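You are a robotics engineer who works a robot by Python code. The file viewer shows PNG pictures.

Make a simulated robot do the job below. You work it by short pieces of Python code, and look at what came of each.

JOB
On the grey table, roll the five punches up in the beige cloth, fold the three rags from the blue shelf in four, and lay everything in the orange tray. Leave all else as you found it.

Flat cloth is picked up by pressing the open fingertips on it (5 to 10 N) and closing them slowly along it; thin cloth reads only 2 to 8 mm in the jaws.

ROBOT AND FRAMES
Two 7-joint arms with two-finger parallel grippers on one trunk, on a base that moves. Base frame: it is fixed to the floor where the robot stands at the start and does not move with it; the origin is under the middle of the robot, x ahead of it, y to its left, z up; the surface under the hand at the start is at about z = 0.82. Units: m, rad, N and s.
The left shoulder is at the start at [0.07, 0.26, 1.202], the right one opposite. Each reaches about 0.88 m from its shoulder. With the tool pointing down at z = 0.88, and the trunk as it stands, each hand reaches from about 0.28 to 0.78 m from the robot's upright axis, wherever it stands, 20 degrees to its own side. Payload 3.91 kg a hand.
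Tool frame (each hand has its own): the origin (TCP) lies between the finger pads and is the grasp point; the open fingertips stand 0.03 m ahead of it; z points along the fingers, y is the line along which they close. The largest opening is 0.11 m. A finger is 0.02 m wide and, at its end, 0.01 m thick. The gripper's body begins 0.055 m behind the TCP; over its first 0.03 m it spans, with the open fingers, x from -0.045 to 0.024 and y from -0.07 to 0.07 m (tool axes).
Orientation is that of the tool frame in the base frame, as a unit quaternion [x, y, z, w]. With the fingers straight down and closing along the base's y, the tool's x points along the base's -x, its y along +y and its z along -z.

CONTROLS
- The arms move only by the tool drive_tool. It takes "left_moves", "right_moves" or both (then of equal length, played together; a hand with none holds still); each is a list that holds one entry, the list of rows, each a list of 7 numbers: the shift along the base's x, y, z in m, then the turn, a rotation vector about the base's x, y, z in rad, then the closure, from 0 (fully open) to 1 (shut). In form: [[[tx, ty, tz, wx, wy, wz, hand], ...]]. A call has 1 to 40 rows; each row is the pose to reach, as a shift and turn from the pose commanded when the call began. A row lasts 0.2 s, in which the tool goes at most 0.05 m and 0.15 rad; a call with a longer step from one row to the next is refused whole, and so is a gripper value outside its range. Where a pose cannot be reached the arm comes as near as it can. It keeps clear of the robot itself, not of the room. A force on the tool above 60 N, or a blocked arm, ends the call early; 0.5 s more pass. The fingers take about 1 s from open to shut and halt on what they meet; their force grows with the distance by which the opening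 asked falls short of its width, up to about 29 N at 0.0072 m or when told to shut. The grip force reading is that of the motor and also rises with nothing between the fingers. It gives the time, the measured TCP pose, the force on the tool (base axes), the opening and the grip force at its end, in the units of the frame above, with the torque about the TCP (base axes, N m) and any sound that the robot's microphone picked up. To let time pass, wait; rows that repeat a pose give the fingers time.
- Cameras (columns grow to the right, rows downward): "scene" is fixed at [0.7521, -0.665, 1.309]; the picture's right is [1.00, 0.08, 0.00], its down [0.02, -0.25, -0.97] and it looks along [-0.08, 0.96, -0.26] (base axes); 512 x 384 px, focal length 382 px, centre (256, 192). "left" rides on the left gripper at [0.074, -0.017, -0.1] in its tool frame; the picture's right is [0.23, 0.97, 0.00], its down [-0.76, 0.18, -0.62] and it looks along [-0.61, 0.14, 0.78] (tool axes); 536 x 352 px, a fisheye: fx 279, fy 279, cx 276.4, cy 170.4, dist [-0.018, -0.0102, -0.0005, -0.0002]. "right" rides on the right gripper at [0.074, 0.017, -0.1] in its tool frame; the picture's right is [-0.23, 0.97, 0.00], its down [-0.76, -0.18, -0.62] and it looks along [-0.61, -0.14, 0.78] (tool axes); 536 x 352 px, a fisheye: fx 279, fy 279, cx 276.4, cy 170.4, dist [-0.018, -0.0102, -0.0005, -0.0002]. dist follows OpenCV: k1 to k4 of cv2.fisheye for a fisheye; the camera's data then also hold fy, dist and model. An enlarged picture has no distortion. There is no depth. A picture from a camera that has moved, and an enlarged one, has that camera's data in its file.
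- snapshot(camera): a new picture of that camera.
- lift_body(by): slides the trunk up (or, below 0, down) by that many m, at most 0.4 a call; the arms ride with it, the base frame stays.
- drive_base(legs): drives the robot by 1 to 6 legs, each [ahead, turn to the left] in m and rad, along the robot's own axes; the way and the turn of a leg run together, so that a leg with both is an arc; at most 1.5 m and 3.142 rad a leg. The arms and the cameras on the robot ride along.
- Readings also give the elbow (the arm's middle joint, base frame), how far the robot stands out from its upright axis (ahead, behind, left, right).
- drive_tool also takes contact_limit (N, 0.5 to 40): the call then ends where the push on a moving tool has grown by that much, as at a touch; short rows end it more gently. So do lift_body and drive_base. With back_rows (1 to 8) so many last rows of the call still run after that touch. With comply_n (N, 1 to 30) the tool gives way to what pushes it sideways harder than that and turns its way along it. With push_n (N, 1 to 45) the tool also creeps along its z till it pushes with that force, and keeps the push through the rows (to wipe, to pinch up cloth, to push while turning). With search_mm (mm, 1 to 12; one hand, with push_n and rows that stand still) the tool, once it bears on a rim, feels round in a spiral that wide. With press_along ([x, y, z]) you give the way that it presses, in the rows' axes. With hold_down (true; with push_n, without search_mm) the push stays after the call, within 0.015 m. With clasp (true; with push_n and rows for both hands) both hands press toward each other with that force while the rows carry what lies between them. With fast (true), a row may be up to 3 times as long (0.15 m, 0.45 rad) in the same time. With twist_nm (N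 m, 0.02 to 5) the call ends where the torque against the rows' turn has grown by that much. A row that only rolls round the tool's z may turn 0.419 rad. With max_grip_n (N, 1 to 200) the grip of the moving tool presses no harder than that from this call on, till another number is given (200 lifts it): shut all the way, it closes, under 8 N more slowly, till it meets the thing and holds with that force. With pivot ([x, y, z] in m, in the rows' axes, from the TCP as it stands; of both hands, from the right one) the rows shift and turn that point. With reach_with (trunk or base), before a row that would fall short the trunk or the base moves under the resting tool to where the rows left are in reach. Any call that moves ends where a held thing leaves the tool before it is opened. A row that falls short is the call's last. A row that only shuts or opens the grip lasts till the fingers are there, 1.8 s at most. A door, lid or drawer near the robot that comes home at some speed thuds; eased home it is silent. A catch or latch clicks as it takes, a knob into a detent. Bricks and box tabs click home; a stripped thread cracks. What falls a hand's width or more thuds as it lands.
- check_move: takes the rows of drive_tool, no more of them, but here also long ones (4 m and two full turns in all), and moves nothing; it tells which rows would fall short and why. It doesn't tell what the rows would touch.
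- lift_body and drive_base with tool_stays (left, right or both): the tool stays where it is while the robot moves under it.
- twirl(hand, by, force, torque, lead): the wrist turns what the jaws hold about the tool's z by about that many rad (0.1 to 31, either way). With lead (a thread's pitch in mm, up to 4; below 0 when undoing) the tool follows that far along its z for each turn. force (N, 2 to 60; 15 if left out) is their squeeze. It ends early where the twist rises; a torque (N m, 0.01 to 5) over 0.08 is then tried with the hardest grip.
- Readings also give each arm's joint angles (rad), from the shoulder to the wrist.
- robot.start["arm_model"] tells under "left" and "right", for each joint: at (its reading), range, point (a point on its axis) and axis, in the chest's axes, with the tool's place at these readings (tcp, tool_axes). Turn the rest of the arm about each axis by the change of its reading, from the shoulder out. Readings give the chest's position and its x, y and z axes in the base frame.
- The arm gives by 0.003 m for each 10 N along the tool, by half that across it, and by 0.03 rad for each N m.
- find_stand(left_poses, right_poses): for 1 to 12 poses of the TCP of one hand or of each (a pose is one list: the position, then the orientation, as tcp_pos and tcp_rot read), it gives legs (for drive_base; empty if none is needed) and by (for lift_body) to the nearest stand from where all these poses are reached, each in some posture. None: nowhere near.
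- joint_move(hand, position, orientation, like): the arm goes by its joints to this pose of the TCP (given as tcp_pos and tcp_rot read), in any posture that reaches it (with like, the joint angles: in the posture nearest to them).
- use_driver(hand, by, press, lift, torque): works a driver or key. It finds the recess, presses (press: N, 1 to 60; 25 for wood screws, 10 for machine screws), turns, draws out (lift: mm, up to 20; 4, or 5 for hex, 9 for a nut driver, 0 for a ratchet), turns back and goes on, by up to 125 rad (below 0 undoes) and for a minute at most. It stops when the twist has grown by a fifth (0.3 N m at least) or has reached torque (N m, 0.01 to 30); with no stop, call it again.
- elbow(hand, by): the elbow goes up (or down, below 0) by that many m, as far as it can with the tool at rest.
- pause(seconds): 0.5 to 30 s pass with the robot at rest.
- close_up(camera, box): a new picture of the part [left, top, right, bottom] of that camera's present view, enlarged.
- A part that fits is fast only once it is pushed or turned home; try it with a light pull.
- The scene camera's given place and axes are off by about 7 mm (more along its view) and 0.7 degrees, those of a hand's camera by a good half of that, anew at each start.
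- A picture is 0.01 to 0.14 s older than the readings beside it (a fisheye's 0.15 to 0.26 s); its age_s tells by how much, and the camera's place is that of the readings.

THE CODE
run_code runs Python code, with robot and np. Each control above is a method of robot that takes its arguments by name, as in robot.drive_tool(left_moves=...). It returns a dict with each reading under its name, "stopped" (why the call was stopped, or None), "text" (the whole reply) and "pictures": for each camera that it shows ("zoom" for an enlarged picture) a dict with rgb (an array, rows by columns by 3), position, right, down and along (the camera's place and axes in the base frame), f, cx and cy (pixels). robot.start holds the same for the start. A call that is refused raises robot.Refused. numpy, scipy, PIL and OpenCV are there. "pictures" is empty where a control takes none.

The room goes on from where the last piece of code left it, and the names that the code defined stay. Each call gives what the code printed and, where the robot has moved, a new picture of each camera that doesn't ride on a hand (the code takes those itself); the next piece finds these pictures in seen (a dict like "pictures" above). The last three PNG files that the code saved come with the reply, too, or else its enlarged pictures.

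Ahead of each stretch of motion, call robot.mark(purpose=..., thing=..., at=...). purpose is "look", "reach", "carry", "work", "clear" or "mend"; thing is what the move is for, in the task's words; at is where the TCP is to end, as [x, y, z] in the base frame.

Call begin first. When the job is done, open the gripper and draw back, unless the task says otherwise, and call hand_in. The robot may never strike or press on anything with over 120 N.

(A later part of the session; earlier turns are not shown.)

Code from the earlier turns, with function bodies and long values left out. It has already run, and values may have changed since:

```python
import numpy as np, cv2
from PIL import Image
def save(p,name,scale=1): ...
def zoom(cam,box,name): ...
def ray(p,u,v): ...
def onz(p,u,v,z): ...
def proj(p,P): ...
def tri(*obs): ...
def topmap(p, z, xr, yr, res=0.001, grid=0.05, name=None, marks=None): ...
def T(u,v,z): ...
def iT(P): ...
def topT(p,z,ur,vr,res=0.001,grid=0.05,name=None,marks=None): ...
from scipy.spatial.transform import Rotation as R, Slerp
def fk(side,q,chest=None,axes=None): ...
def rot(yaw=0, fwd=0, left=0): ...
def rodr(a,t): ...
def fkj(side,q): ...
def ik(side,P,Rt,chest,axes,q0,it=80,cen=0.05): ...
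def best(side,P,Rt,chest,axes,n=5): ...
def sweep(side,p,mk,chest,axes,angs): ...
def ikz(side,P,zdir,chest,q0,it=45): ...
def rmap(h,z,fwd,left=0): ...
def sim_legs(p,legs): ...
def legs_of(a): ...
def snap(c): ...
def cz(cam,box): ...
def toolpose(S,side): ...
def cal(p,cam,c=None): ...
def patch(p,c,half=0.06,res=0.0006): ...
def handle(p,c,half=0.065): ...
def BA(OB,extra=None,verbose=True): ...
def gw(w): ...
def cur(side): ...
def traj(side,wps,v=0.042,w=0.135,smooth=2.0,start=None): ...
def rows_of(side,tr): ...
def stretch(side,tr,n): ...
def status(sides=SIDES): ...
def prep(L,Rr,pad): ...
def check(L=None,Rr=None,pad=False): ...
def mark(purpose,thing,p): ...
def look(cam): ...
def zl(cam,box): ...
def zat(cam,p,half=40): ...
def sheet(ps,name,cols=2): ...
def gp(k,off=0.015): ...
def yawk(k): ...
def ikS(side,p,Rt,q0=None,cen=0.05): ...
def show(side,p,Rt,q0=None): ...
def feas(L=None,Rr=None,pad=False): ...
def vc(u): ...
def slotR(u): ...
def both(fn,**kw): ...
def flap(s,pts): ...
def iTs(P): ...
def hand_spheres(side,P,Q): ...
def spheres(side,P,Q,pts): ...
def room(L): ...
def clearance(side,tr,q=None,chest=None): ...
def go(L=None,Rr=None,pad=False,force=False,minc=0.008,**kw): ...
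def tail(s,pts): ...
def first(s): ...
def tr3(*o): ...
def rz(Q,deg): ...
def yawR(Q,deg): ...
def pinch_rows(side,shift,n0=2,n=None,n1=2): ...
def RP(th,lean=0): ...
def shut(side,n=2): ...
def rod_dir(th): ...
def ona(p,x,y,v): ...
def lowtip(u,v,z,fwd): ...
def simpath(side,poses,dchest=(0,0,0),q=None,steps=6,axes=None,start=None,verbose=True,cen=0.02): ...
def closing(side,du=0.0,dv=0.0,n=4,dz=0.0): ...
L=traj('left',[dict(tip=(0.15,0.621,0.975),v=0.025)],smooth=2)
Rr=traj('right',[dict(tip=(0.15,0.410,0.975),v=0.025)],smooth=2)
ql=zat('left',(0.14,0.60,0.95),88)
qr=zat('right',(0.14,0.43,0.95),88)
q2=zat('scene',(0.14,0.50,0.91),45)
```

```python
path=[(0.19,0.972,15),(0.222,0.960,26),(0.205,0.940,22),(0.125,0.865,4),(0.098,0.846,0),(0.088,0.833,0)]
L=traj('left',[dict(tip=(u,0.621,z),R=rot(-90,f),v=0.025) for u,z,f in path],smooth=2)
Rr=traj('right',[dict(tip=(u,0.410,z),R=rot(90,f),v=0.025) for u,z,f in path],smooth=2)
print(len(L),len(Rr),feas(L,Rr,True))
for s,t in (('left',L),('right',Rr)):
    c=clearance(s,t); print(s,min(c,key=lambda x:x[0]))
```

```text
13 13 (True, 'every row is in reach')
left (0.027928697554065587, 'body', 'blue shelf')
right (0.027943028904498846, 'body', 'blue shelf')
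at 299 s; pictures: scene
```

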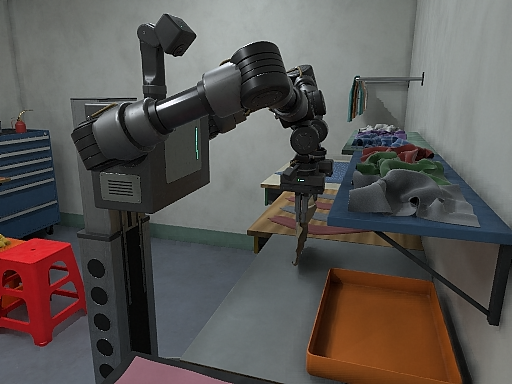

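```python
path=[(0.19,0.972,15),(0.222,0.962,26),(0.205,0.942,22),(0.125,0.868,4),(0.096,0.850,0),(0.090,0.831,0)]
L=traj('left',[dict(tip=(u,0.621,z),R=rot(-90,f),v=0.018) for u,z,f in path],smooth=2)
Rr=traj('right',[dict(tip=(u,0.410,z),R=rot(90,f),v=0.018) for u,z,f in path],smooth=2)
mark('work','roll',(0.09,0.515,0.861))
go(L,Rr,pad=True)
ql=zat('left',(0.11,0.60,0.83),88); qr=zat('right',(0.11,0.43,0.83),88); sheet([ql,qr],'a.png')
q2=zat('scene',(0.13,0.50,0.84),36); save(q2,'c.png',2)
```

```text
>> ["left joints allow a turn about the tool's z of: [4.538, -1.396]", "right joints allow a turn about the tool's z of: [1.047, -5.061]"]
t 303.1 16 rows
left tcp [0.0898 0.6205 0.8617] tip [0.0899 0.6206 0.8317] z [ 0.  0. -1.] F [-0.  -0.4  0.1] w 0.0029 gf 29.1 q [1.75, 0.48, -2.13, 2.18, -1.09, -0.13, 1.62] elb [0.09 0.83 1.24]
right tcp [0.0901 0.4101 0.8621] tip [0.0902 0.41   0.8321] z [ 0. -0. -1.] F [0.3 0.2 0.7] w 0.0036 gf 29.3 q [1.72, -0.07, -2.03, 1.86, -1.09, 0.02, 1.89] elb [0.12 0.21 1.24]
at 303 s; pictures: scene, a.png, c.png
```

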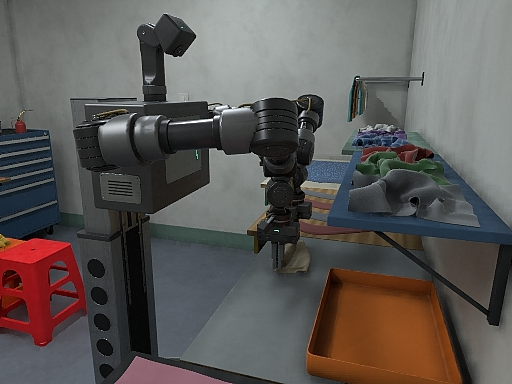

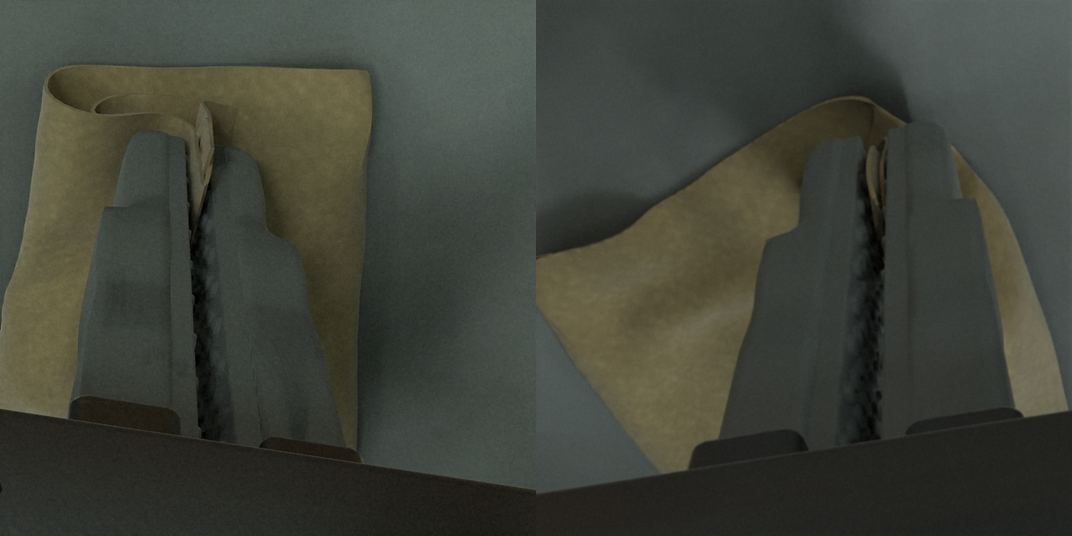

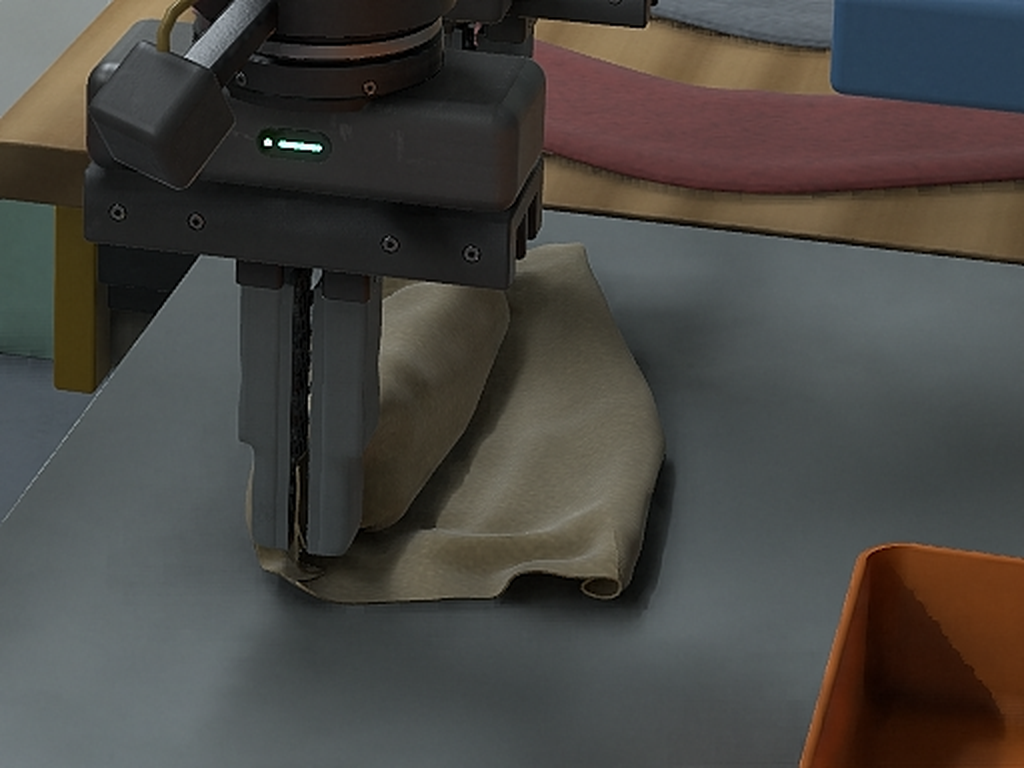

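```python
mark('clear','roll',(0.13,0.52,0.92))
L=traj('left',[dict(g=gw(0.026),n=2),dict(tip=(0.094,0.623,0.878),n=2.5),dict(tip=(0.13,0.615,0.885),R=rot(-180,0))],smooth=1.5)
Rr=traj('right',[dict(g=gw(0.026),n=2),dict(tip=(0.094,0.408,0.878),n=2.5),dict(tip=(0.16,0.43,0.885),R=rot(180,0))],smooth=1.5)
go(L,Rr,pad=True,max_grip_n=200)
pl=look('left'); pr=look('right')
a=topT(pl,0.823,(0.0,0.22),(0.44,0.68),res=0.0004,grid=0.02); b=topT(pr,0.823,(0.0,0.22),(0.36,0.60),res=0.0004,grid=0.02); sheet([a,b],'b.png')
sheet([pl,pr],'a.png',cols=1); im=Image.open('a.png'); im.resize((int(im.width*1.6),int(im.height*1.6)),Image.LANCZOS).save('a.png')
q2=zat('scene',(0.12,0.50,0.84),33); save(q2,'c.png',2)
```

```text
>> ["left joints allow a turn about the tool's z of: [2.967, -2.967]", "right joints allow a turn about the tool's z of: [2.967, -3.316]"]
t 307.5 18 rows
left tcp [0.1305 0.6156 0.9143] tip [0.1303 0.6157 0.8843] z [-0.  0. -1.] F [ 0.  -0.2  0. ] w 0.0254 gf 0.1 q [1.89, 0.47, -2.12, 2.09, -1.09, 0.06, -0.02] elb [0.09 0.82 1.29]
right tcp [0.1596 0.4302 0.9156] tip [0.1595 0.4301 0.8856] z [-0. -0. -1.] F [-0.3 -0.2  0.6] w 0.0256 gf 0.0 q [1.93, -0.15, -2.17, 1.64, -0.9, 0.32, 0.21] elb [0.1  0.23 1.31]
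at 308 s; pictures: scene, b.png, a.png, c.png
```

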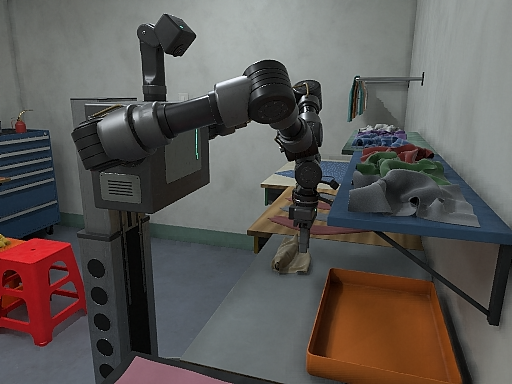

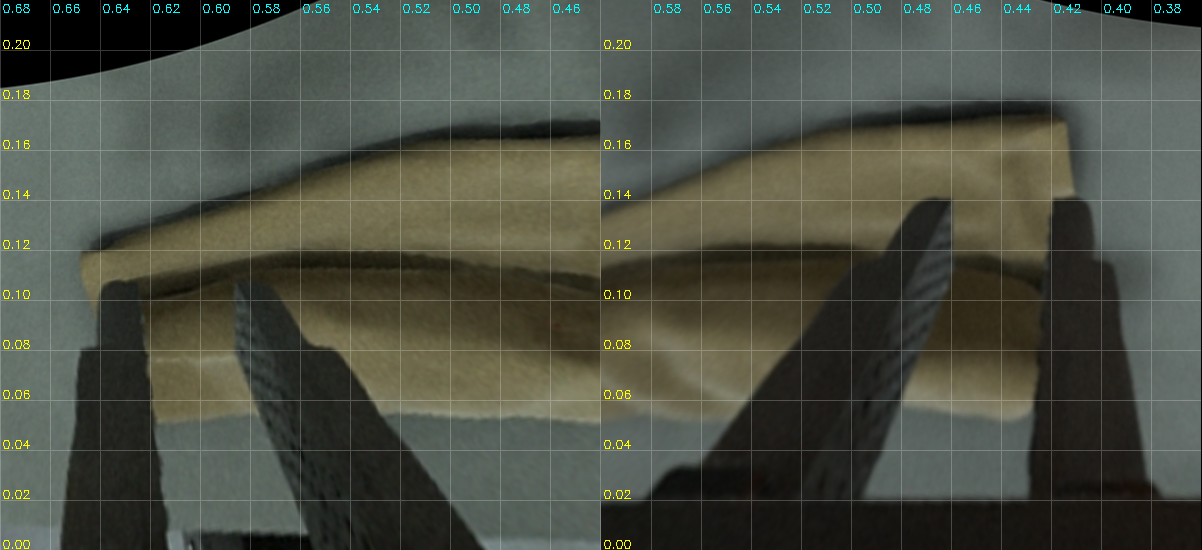

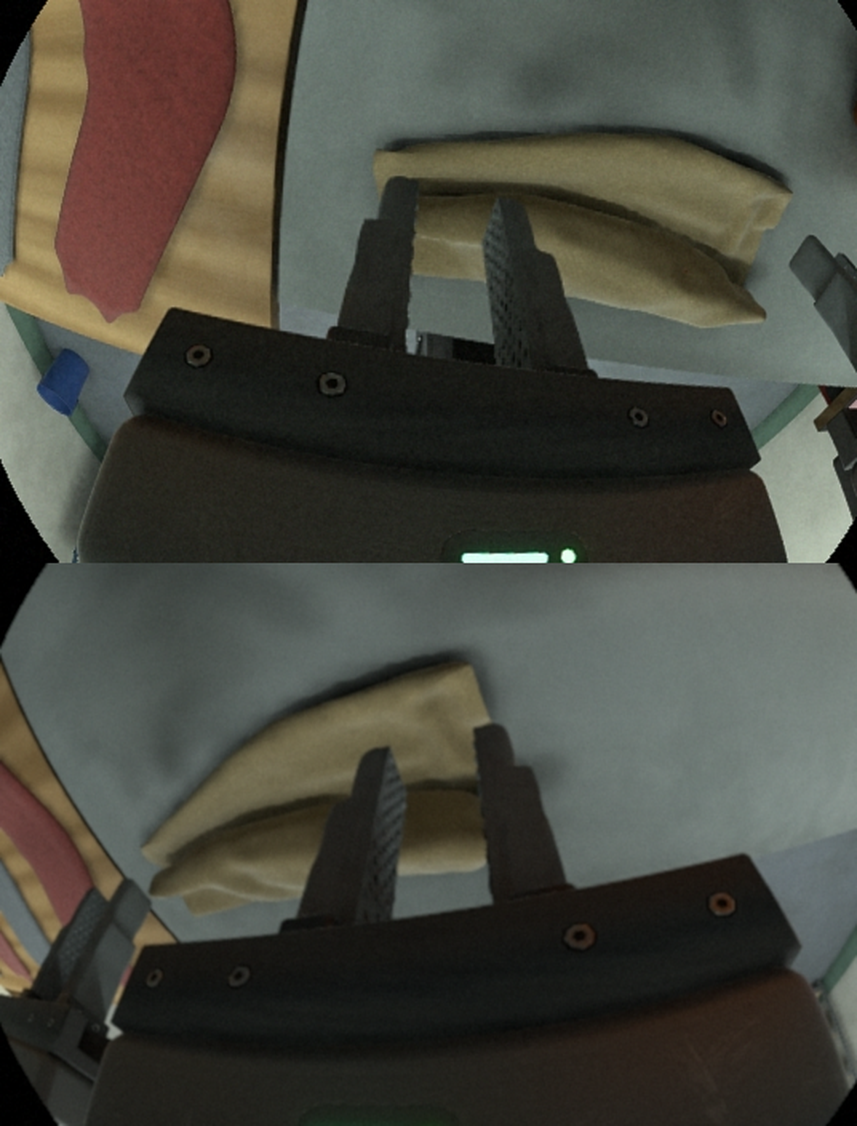

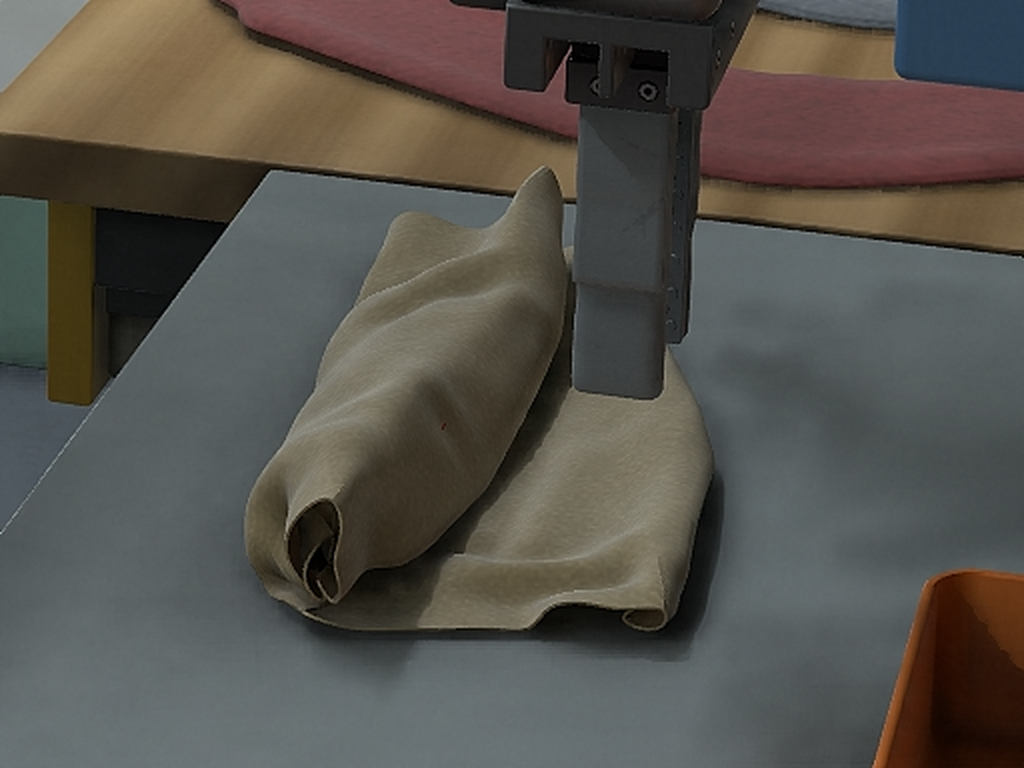

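```python
print('right fin top',ona(q2,325/2,498/2,0.398),'bottom',ona(q2,325/2,600/2,0.398),'L',ona(q2,288/2,540/2,0.398),'R',ona(q2,341/2,530/2,0.398))
print('left fin top',ona(q2,545/2,167/2,0.632))
print(tr3((q2,545/2,167/2),(pr,152/1.6,(893-563)/1.6)))
print(tr3((q2,325/2,498/2),(pl,765/1.6,318/1.6)))
for v,(x,y) in ((0.45,(400,430)),(0.5,(440,340)),(0.55,(490,280))): print(ona(q2,x/2,y/2,v))
ql=zat('right',(0.095,0.60,0.85),45); qr=zat('left',(0.09,0.42,0.85),45); sheet([ql,qr],'a.png')
```

```text
right fin top [0.0938 0.398  0.8523] bottom [0.0945 0.398  0.8259] L [0.085  0.398  0.8401] R [0.0979 0.398  0.8446]
left fin top [0.101  0.632  0.8522]
(array([0.1017, 0.6275, 0.8541]), array([0.2, 0.2]))
(array([0.0914, 0.3995, 0.8529]), array([2.4, 2.4]))
[0.1003 0.45   0.8485]
[0.0993 0.5    0.8521]
[0.1021 0.55   0.8497]
at 308 s; pictures: a.png
```

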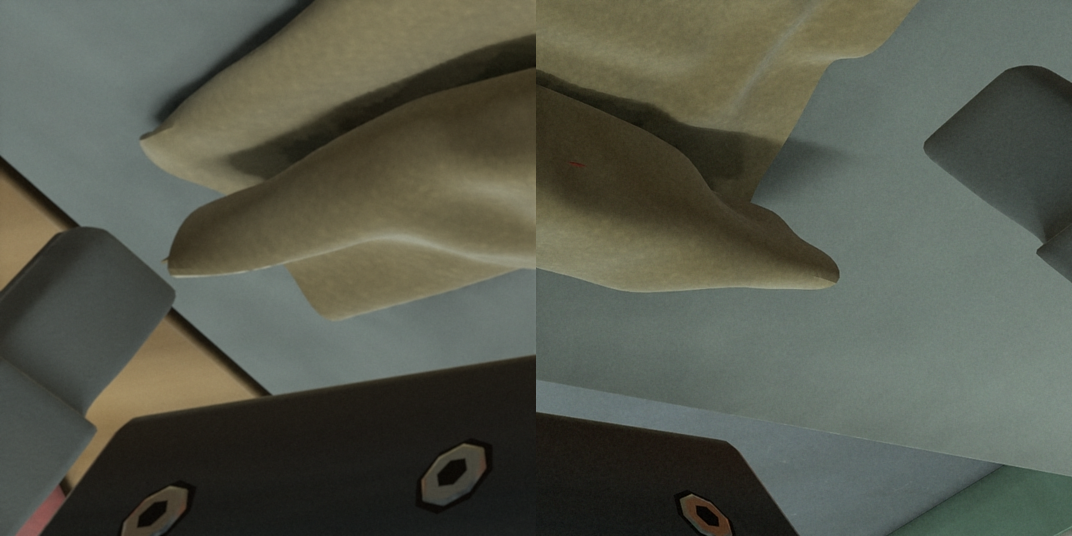

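```python
mark('reach','roll',(0.097,0.515,0.87))
L=traj('left',[dict(tip=(0.101,0.619,0.875),R=rot(-90),g=gw(0.032)),dict(tip=(0.101,0.619,0.840),v=0.015)],smooth=1.5)
Rr=traj('right',[dict(tip=(0.092,0.411,0.875),R=rot(90),g=gw(0.032)),dict(tip=(0.092,0.411,0.840),v=0.015)],smooth=1.5)
go(L,Rr,pad=True)
ql=zat('left',(0.10,0.61,0.84),70); qr=zat('right',(0.09,0.42,0.84),70)
def shut2(**kw):
    go([(*cur('left'),1.0)],[(*cur('right'),1.0)],**kw)
shut2()
ql2=zat('left',(0.10,0.61,0.84),70); qr2=zat('right',(0.09,0.42,0.84),70); sheet([ql,qr,ql2,qr2],'a.png')
```

```text
>> ["left joints allow a turn about the tool's z of: [4.538, -1.396]", "right joints allow a turn about the tool's z of: [1.047, -5.061]"]
t 311.2 16 rows
left tcp [0.1002 0.6185 0.8705] tip [0.1001 0.6185 0.8405] z [-0.  0. -1.] F [-0.1 -0.2  0.1] w 0.0315 gf 0.1 q [1.77, 0.48, -2.11, 2.15, -1.1, -0.09, 1.6] elb [0.09 0.83 1.25]
right tcp [0.0924 0.4102 0.8695] tip [0.0924 0.4101 0.8395] z [ 0. -0. -1.] F [-0.2 -0.   0.6] w 0.0315 gf 0.0 q [1.73, -0.06, -2.0, 1.86, -1.11, 0.03, 1.89] elb [0.12 0.2  1.24]
  >> ["left joints allow a turn about the tool's z of: [4.538, -1.396]", "right joints allow a turn about the tool's z of: [1.047, -5.061]"]
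t 312.0 1 rows
left tcp [0.1005 0.6186 0.8704] tip [0.1004 0.6186 0.8404] z [-0. -0. -1.] F [-0.1 -0.1  0.2] w 0.0021 gf 28.9 q [1.77, 0.48, -2.11, 2.15, -1.1, -0.09, 1.6] elb [0.09 0.83 1.25]
right tcp [0.0924 0.4105 0.8695] tip [0.0925 0.4104 0.8395] z [ 0. -0. -1.] F [-0.2  0.2  0.7] w 0.0032 gf 28.8 q [1.73, -0.06, -2.0, 1.86, -1.11, 0.03, 1.89] elb [0.12 0.2  1.24]
at 312 s; pictures: scene, a.png
```

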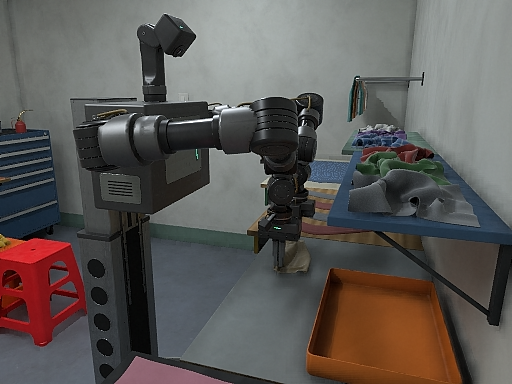

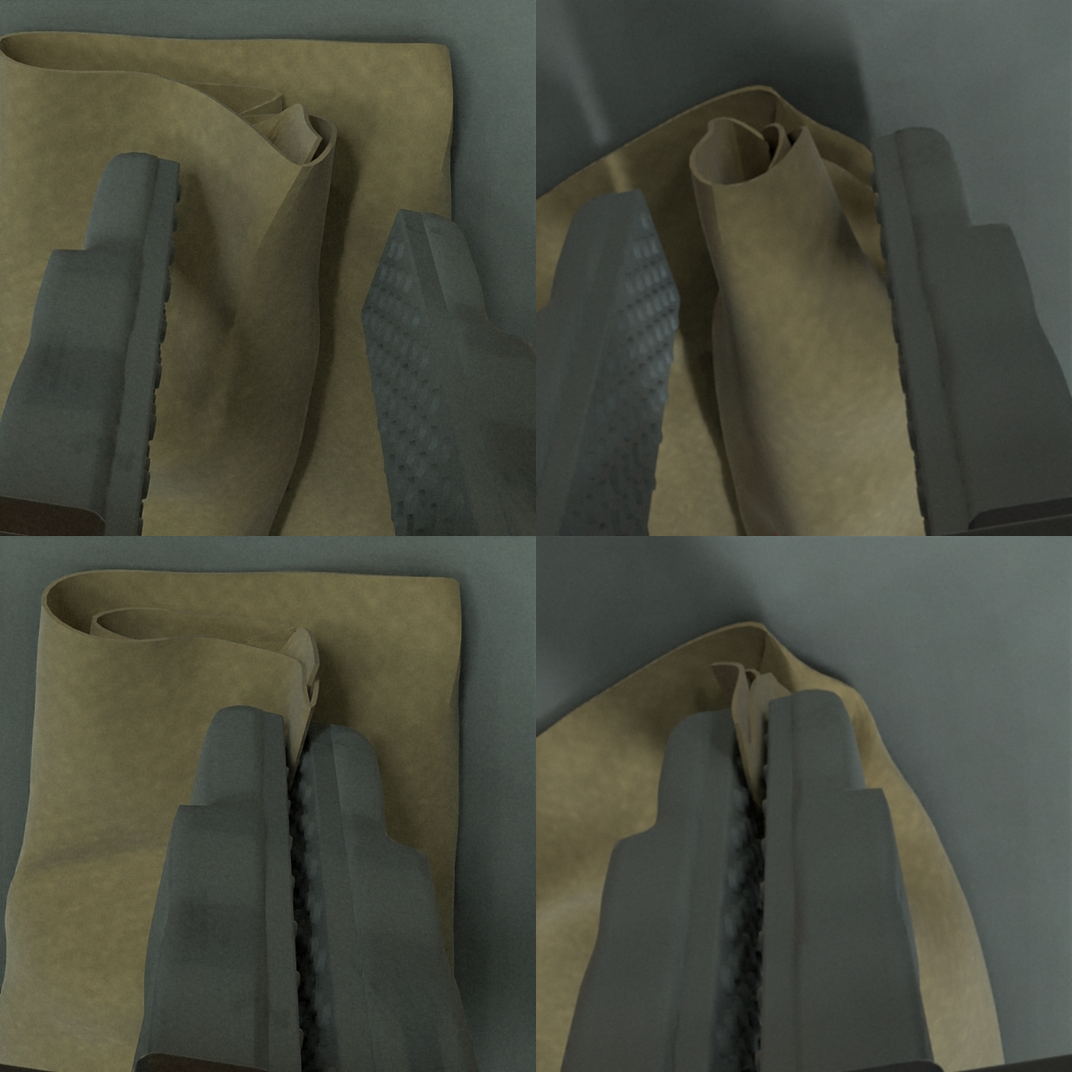

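```python
mark('work','roll',(0.175,0.515,0.862))
L=traj('left',[dict(tip=(0.120,0.620,0.843),v=0.01),dict(tip=(0.142,0.620,0.841),v=0.01)],smooth=1)
Rr=traj('right',[dict(tip=(0.113,0.410,0.843),v=0.01),dict(tip=(0.136,0.410,0.841),v=0.01)],smooth=1)
go(L,Rr,pad=True)
ql=zat('left',(0.13,0.60,0.83),88); qr=zat('right',(0.13,0.43,0.83),88); sheet([ql,qr],'a.png')
q2=zat('scene',(0.12,0.50,0.84),33); save(q2,'c.png',2)
```

```text
>> ["left joints allow a turn about the tool's z of: [4.538, -1.571]", "right joints allow a turn about the tool's z of: [1.222, -4.887]"]
t 313.6 6 rows
left tcp [0.1423 0.6201 0.8714] tip [0.1422 0.6201 0.8414] z [-0. -0. -1.] F [-0.5 -0.3 -0.1] w 0.0021 gf 28.8 q [1.76, 0.48, -2.1, 1.99, -1.1, -0.01, 1.47] elb [0.09 0.82 1.25]
right tcp [0.1358 0.4102 0.8707] tip [0.1358 0.4102 0.8407] z [-0. -0. -1.] F [-0.8  0.4  0.5] w 0.0032 gf 29.1 q [1.74, -0.05, -2.04, 1.71, -1.08, 0.11, 1.74] elb [0.12 0.2  1.24]
at 314 s; pictures: scene, a.png, c.png
```

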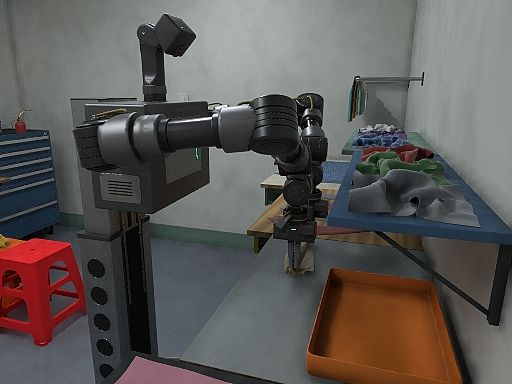

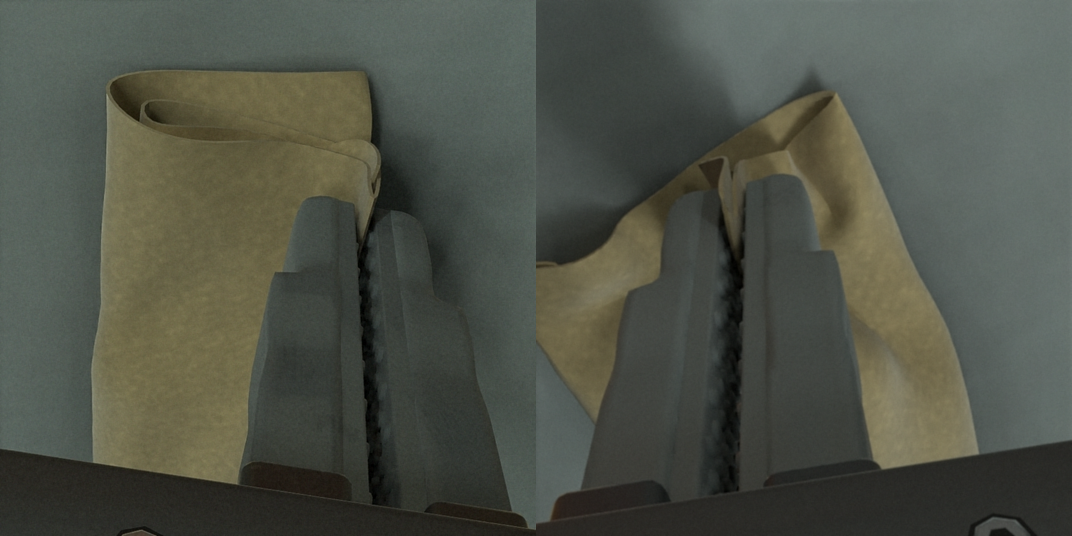

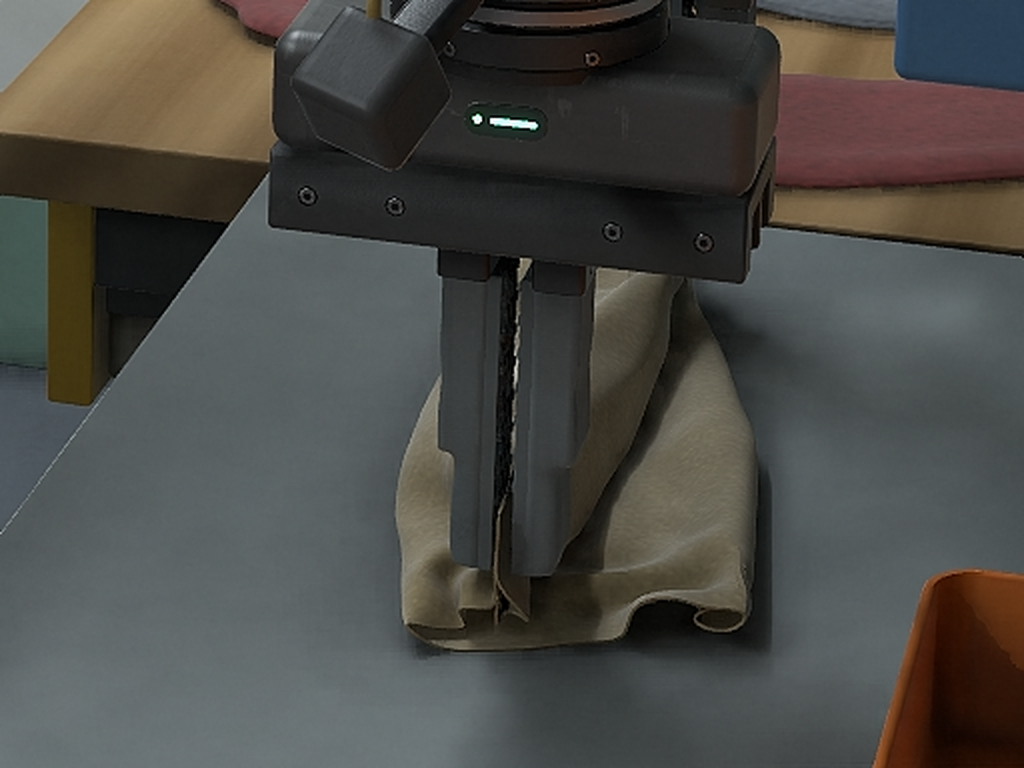

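```python
a=topT(q2,0.824,(0.04,0.24),(0.37,0.68),res=0.0004,grid=0.02,name='a.png')
pl=look('left'); pr=look('right')
a=topT(pl,0.823,(0.03,0.23),(0.52,0.68),res=0.0004,grid=0.02); b=topT(pr,0.823,(0.03,0.23),(0.36,0.52),res=0.0004,grid=0.02); sheet([a,b],'b.png')
```

```text
at 314 s; pictures: a.png, b.png
```

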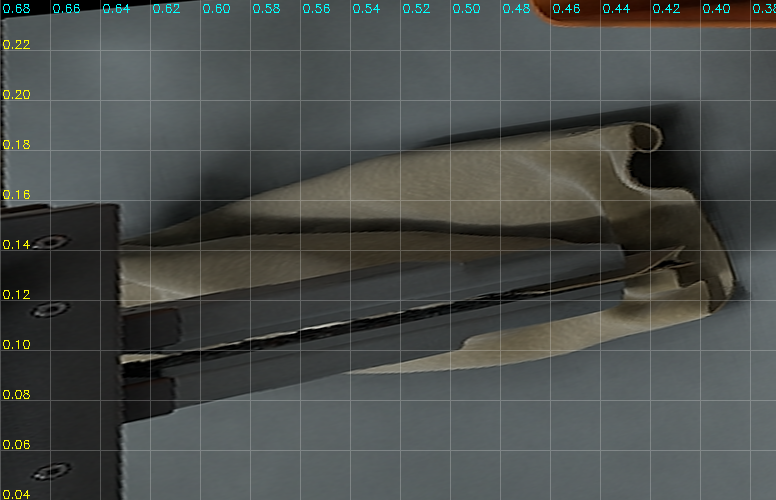

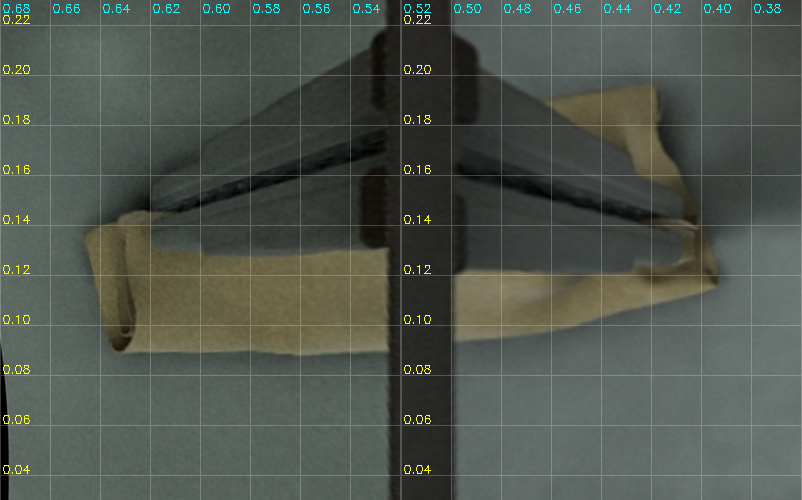

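```python
q3=zat('scene',(0.165,0.47,0.828),16); save(q3,'c.png',2)
```

```text
at 314 s; pictures: c.png
```

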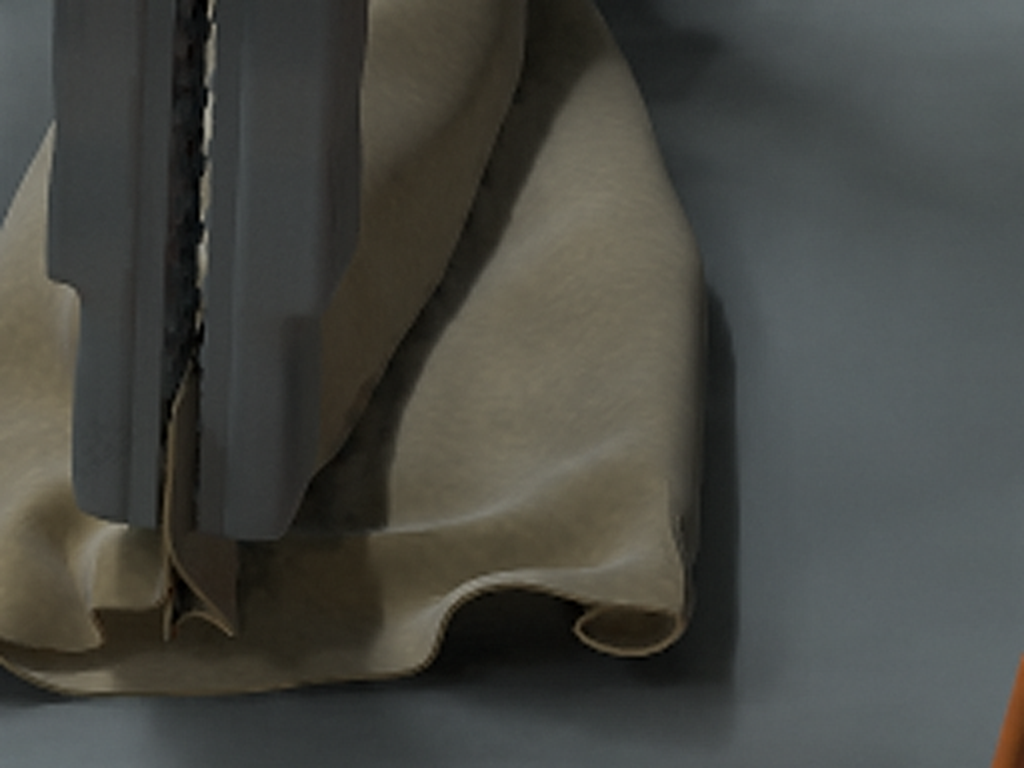

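```python
def chain(side,tip,f): return (tip,f)
for tilt in (25,35,45):
    print('tilt',tilt)
    pL=[((0.142,0.62,0.88),rot(-90)),((0.12,0.62,0.885),rot(-180,0,-tilt/2)),((0.118,0.615,0.87),rot(-270,0,-tilt)),((0.118,0.612,0.829),rot(-270,0,-tilt)),((0.118,0.612,0.93),rot(-270,0,-tilt)),((0.118,0.612,0.93),rot(-180,0,-tilt)),((0.118,0.612,0.93),rot(-90,0,-tilt)),((0.118,0.612,0.93),rot(-50,0,-tilt))]
    pR=[((0.136,0.41,0.88),rot(90)),((0.13,0.41,0.885),rot(180,0,tilt/2)),((0.13,0.415,0.87),rot(270,0,tilt)),((0.13,0.418,0.829),rot(270,0,tilt)),((0.118,0.418,0.93),rot(270,0,tilt)),((0.118,0.418,0.93),rot(180,0,tilt)),((0.118,0.418,0.93),rot(90,0,tilt)),((0.118,0.418,0.93),rot(50,0,tilt))]
    simpath('left',pL); simpath('right',pR)
```

```text
tilt 25
   left [0.142 0.62  0.88 ] [ 1.8   0.51 -2.    2.03 -1.2   0.04  1.49] (np.float64(0.0), np.float64(0.0), 0.27, 0.053, 'forearm', 'green shelf')
   left [0.12  0.62  0.885] [ 1.73  0.72 -1.9   2.14 -1.1   0.02 -0.17] (np.float64(0.0), np.float64(0.0), 0.36, 0.054, 'j5', 'green shelf')
   left [0.118 0.615 0.87 ] [ 1.55  0.88 -1.75  2.11 -1.    0.04 -1.94] (np.float64(0.0), np.float64(0.0), 0.4, 0.049, 'j5', 'green shelf')
   left [0.118 0.612 0.829] [ 1.4   0.87 -1.69  2.05 -1.   -0.03 -2.02] (np.float64(0.0), np.float64(0.0), 0.46, 0.045, 'j5', 'green shelf')
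   left [0.118 0.612 0.93 ] [ 1.65  0.89 -1.66  2.17 -1.1   0.15 -1.83] (np.float64(0.0), np.float64(0.0), 0.35, 0.045, 'j5', 'green shelf')
   left [0.118 0.612 0.93 ] [ 1.66  0.89 -1.68  2.17 -1.09  0.15 -0.26] (np.float64(0.0), np.float64(0.0), 0.35, 0.05, 'camera', 'green shelf')
   left [0.118 0.612 0.93 ] [ 1.66  0.89 -1.68  2.17 -1.09  0.15  1.31] (np.float64(0.0), np.float64(0.0), 0.35, 0.051, 'j6', 'green shelf')
   left [0.118 0.612 0.93 ] [ 1.66  0.89 -1.68  2.17 -1.08  0.15  2.01] (np.float64(0.0), np.float64(0.0), 0.35, 0.051, 'j6', 'green shelf')
   right [0.136 0.41  0.88 ] [ 1.79 -0.02 -1.95  1.74 -1.16  0.15  1.75] (np.float64(0.0), np.float64(0.0), 0.31, 0.062, 'body', 'tray front')
   right [0.13  0.41  0.885] [ 1.75  0.15 -1.91  1.89 -1.01  0.04  0.16] (np.float64(0.0), np.float64(0.0), 0.46, 0.075, 'j6', 'blue shelf')
   right [0.13  0.415 0.87 ] [ 1.59  0.32 -1.82  1.94 -0.9  -0.08 -1.56] (np.float64(0.0), np.float64(0.0), 0.56, 0.064, 'j5', 'blue shelf')
   right [0.13  0.418 0.829] [ 1.44  0.32 -1.75  1.87 -0.96 -0.15 -1.67] (np.float64(0.0), np.float64(0.0), 0.51, 0.04, 'body', 'tray front')
   right [0.118 0.418 0.93 ] [ 1.66  0.33 -1.68  2.02 -1.03 -0.01 -1.44] (np.float64(0.0), np.float64(0.0), 0.44, 0.053, 'body', 'tray front')
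   right [0.118 0.418 0.93 ] [ 1.65  0.33 -1.67  2.02 -1.04 -0.01  0.13] (np.float64(0.0), np.float64(0.0), 0.43, 0.055, 'camera', 'blue shelf')
   right [0.118 0.418 0.93 ] [ 1.65  0.33 -1.67  2.02 -1.04 -0.02  1.7 ] (np.float64(0.0), np.float64(0.0), 0.42, 0.076, 'camera', 'blue shelf')
   right [0.118 0.418 0.93 ] [ 1.65  0.33 -1.66  2.02 -1.05 -0.02  2.39] (np.float64(0.0), np.float64(0.0), 0.42, 0.087, 'j6', 'blue shelf')
tilt 35
   left [0.142 0.62  0.88 ] [ 1.8   0.51 -2.    2.03 -1.2   0.04  1.49] (np.float64(0.0), np.float64(0.0), 0.27, 0.053, 'forearm', 'green shelf')
   left [0.12  0.62  0.885] [ 1.69  0.79 -1.85  2.13 -1.06  0.04 -0.25] (np.float64(0.0), np.float64(0.0), 0.38, 0.052, 'j6', 'green shelf')
   left [0.118 0.615 0.87 ] [ 1.42  0.99 -1.66  2.07 -0.88  0.12 -2.08] (np.float64(0.0), np.float64(0.0), 0.44, 0.054, 'j5', 'green shelf')
   left [0.118 0.612 0.829] [ 1.27  0.96 -1.59  2.01 -0.88  0.07 -2.17] (np.float64(0.0), np.float64(0.0), 0.5, 0.053, 'j5', 'green shelf')
   left [0.118 0.612 0.93 ] [ 1.48  1.   -1.52  2.14 -1.02  0.2  -1.96] (np.float64(0.0), np.float64(0.0), 0.38, 0.051, 'j6', 'green shelf')
   left [0.118 0.612 0.93 ] [ 1.48  1.   -1.52  2.14 -1.02  0.2  -0.39] (np.float64(0.0), np.float64(0.0), 0.38, 0.049, 'camera', 'green shelf')
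   left [0.118 0.612 0.93 ] [ 1.48  1.   -1.51  2.14 -1.02  0.2   1.18] (np.float64(0.0), np.float64(0.0), 0.38, 0.051, 'j6', 'green shelf')
   left [0.118 0.612 0.93 ] [ 1.49  1.   -1.52  2.14 -1.02  0.2   1.88] (np.float64(0.0), np.float64(0.0), 0.38, 0.051, 'j6', 'green shelf')
   right [0.136 0.41  0.88 ] [ 1.79 -0.02 -1.95  1.74 -1.16  0.15  1.75] (np.float64(0.0), np.float64(0.0), 0.31, 0.062, 'body', 'tray front')
   right [0.13  0.41  0.885] [ 1.71  0.23 -1.87  1.92 -0.97 -0.    0.11] (np.float64(0.0), np.float64(0.0), 0.5, 0.076, 'j5', 'blue shelf')
   right [0.13  0.415 0.87 ] [ 1.47  0.45 -1.74  1.97 -0.79 -0.1  -1.71] (np.float64(0.0), np.float64(0.0), 0.55, 0.062, 'body', 'tray front')
   right [0.13  0.418 0.829] [ 1.31  0.44 -1.65  1.9  -0.85 -0.16 -1.83] (np.float64(0.0), np.float64(0.0), 0.61, 0.034, 'body', 'tray front')
   right [0.118 0.418 0.93 ] [ 1.51  0.45 -1.57  2.06 -0.97 -0.07 -1.57] (np.float64(0.0), np.float64(0.0), 0.45, 0.045, 'body', 'tray front')
   right [0.118 0.418 0.93 ] [ 1.5   0.45 -1.54  2.06 -0.98 -0.07 -0.  ] (np.float64(0.0), np.float64(0.0), 0.45, 0.06, 'camera', 'blue shelf')
   right [0.118 0.418 0.93 ] [ 1.49  0.45 -1.54  2.06 -0.99 -0.07  1.57] (np.float64(0.0), np.float64(0.0), 0.45, 0.083, 'j5', 'blue shelf')
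   right [0.118 0.418 0.93 ] [ 1.49  0.45 -1.54  2.06 -0.99 -0.07  2.26] (np.float64(0.0), np.float64(0.0), 0.45, 0.083, 'j5', 'blue shelf')
tilt 45
   left [0.142 0.62  0.88 ] [ 1.8   0.51 -2.    2.03 -1.2   0.04  1.49] (np.float64(0.0), np.float64(0.0), 0.27, 0.053, 'forearm', 'green shelf')
   left [0.12  0.62  0.885] [ 1.63  0.86 -1.8   2.13 -1.02  0.06 -0.32] (np.float64(0.0), np.float64(0.0), 0.39, 0.051, 'j5', 'green shelf')
   left [0.118 0.615 0.87 ] [ 1.3   1.06 -1.6   2.02 -0.75  0.24 -2.2 ] (np.float64(0.0), np.float64(0.0), 0.49, 0.058, 'j5', 'green shelf')
   left [0.118 0.612 0.829] [ 1.15  1.03 -1.54  1.95 -0.75  0.21 -2.29] (np.float64(0.0), np.float64(0.0), 0.56, 0.039, 'body', 'left table')
   left [0.118 0.612 0.93 ] [ 1.33  1.08 -1.42  2.09 -0.9   0.29 -2.08] (np.float64(0.0), np.float64(0.0), 0.42, 0.055, 'j6', 'green shelf')
   left [0.118 0.612 0.93 ] [ 1.29  1.08 -1.36  2.09 -0.93  0.28 -0.51] (np.float64(0.0), np.float64(0.0), 0.42, 0.049, 'camera', 'green shelf')
   left [0.118 0.612 0.93 ] [ 1.27  1.08 -1.34  2.09 -0.94  0.28  1.06] (np.float64(0.0), np.float64(0.0), 0.42, 0.055, 'j6', 'green shelf')
   left [0.118 0.612 0.93 ] [ 1.28  1.08 -1.35  2.09 -0.94  0.28  1.76] (np.float64(0.0), np.float64(0.0), 0.42, 0.055, 'j6', 'green shelf')
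   right [0.136 0.41  0.88 ] [ 1.79 -0.02 -1.95  1.74 -1.16  0.15  1.75] (np.float64(0.0), np.float64(0.0), 0.31, 0.062, 'body', 'tray front')
   right [0.13  0.41  0.885] [ 1.66  0.3  -1.84  1.95 -0.92 -0.03  0.06] (np.float64(0.0), np.float64(0.0), 0.54, 0.071, 'j5', 'blue shelf')
   right [0.13  0.415 0.87 ] [ 1.35  0.55 -1.67  1.97 -0.66 -0.07 -1.87] (np.float64(0.0), np.float64(0.0), 0.54, 0.052, 'body', 'tray front')
   right [0.13  0.418 0.829] [ 1.19  0.54 -1.58  1.9  -0.71 -0.11 -1.99] (np.float64(0.0), np.float64(0.0), 0.62, 0.031, 'body', 'tray front')
   right [0.118 0.418 0.93 ] [ 1.36  0.56 -1.46  2.08 -0.87 -0.08 -1.72] (np.float64(0.0), np.float64(0.0), 0.43, 0.038, 'body', 'tray front')
   right [0.118 0.418 0.93 ] [ 1.32  0.55 -1.4   2.08 -0.92 -0.08 -0.16] (np.float64(0.0), np.float64(0.0), 0.43, 0.066, 'camera', 'blue shelf')
   right [0.118 0.418 0.93 ] [ 1.31  0.55 -1.39  2.08 -0.93 -0.09  1.41] (np.float64(0.0), np.float64(0.0), 0.44, 0.076, 'j5', 'blue shelf')
   right [0.118 0.418 0.93 ] [ 1.31  0.55 -1.39  2.08 -0.93 -0.09  2.11] (np.float64(0.0), np.float64(0.0), 0.43, 0.076, 'j5', 'blue shelf')
at 314 s; pictures: none, as the robot has not moved
```

```python
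mark('reach','roll',(0.123,0.515,0.895))
L=traj('left',[dict(g=gw(0.024),n=2),dict(tip=(0.142,0.622,0.875),n=2),dict(tip=(0.125,0.622,0.88),R=rot(-180,0,-20),g=gw(0.05)),dict(tip=(0.118,0.626,0.872),R=rot(-270,0,-45),g=gw(0.075))],smooth=1.5,w=0.145)
Rr=traj('right',[dict(g=gw(0.024),n=2),dict(tip=(0.136,0.408,0.875),n=2),dict(tip=(0.13,0.408,0.88),R=rot(180,0,20),g=gw(0.05)),dict(tip=(0.125,0.404,0.872),R=rot(270,0,45),g=gw(0.07))],smooth=1.5,w=0.145)
go(L,Rr,pad=True)
pl=look('left'); pr=look('right')
ql=zat('left',(0.12,0.61,0.83),88); qr=zat('right',(0.125,0.42,0.83),88); sheet([ql,qr],'a.png')
a=topT(pl,0.828,(0.04,0.22),(0.50,0.68),res=0.0004,grid=0.02); b=topT(pr,0.828,(0.04,0.22),(0.36,0.54),res=0.0004,grid=0.02); sheet([a,b],'b.png')
q2=zat('scene',(0.12,0.50,0.84),33); save(q2,'c.png',2)
```

```text
Traceback (most recent call last):
  File "code128", line 4, in <module>
    go(L,Rr,pad=True)
    ~~^^^^^^^^^^^^^^^
  File "code34", line 38, in go
    if not ok and not force: raise RuntimeError('not moved: '+txt)
                             ^^^^^^^^^^^^^^^^^^^^^^^^^^^^^^^^^^^^^
RuntimeError: not moved: left hand would fall short: row 28 (row 28: joint 5, 7 at its end (1 is at the shoulder); short by 0.001 m and 0.942 rad; another posture of the arm reaches the last pose; with reach_with the robot looks for a place from which the rows are in reach)
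right hand would fall short: row 28 (row 28: joint 5, 7 at its end (1 is at the shoulder); short by 0.002 m and 1.292 rad; another posture of the arm reaches the last pose; with reach_with the robot looks for a place from which the rows are in reach)
at 314 s; pictures: scene
```

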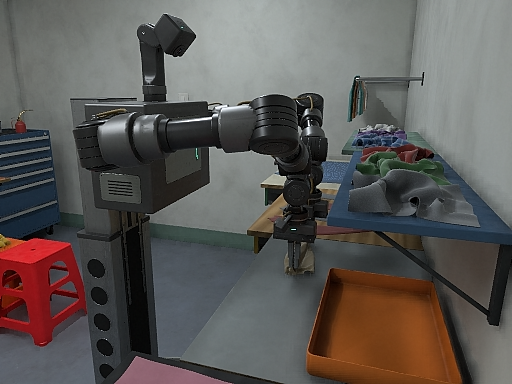

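```python
def rows_of(side,tr):
    P0,R0_=cur(side); out=[]; prev=np.zeros(3)
    for P,Q,g in tr:
        r=R.from_matrix(Q@R0_.T).as_rotvec(); a=np.linalg.norm(r)
        if a>1e-6:
            c=[r*(a+2*np.pi*k)/a for k in (-1,0,1)]; r=min(c,key=lambda x:np.linalg.norm(x-prev))
        prev=r; out.append([*map(float,P-P0),*map(float,r),float(np.clip(g,0,1))])
    return out
go(L,Rr,pad=True)
pl=look('left'); pr=look('right')
ql=zat('left',(0.12,0.61,0.83),88); qr=zat('right',(0.125,0.42,0.83),88); sheet([ql,qr],'a.png')
a=topT(pl,0.828,(0.04,0.22),(0.50,0.68),res=0.0004,grid=0.02); b=topT(pr,0.828,(0.04,0.22),(0.36,0.54),res=0.0004,grid=0.02); sheet([a,b],'b.png')
q2=zat('scene',(0.12,0.50,0.84),33); save(q2,'c.png',2)
```

```text
>> ["left joints allow a turn about the tool's z of: [0.873, -5.236]", "right joints allow a turn about the tool's z of: [4.887, -1.222]"]
t 319.9 28 rows
left tcp [0.1172 0.6474 0.8928] tip [0.1172 0.6261 0.8717] z [-0.   -0.71 -0.7 ] F [-0.2  0.4  0.1] w 0.075 gf 0.1 q [1.67, 1.03, -2.15, 2.02, -0.45, 0.3, -2.16] elb [-0.03  0.98  1.2 ]
right tcp [0.1245 0.3828 0.8937] tip [0.1245 0.4041 0.8725] z [-0.    0.71 -0.71] F [1.6 0.3 0.1] w 0.0695 gf 0.0 q [1.65, 0.49, -2.16, 2.02, -0.26, -0.04, -1.77] elb [ 0.09 -0.    1.2 ]
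at 320 s; pictures: scene, a.png, b.png, c.png
```

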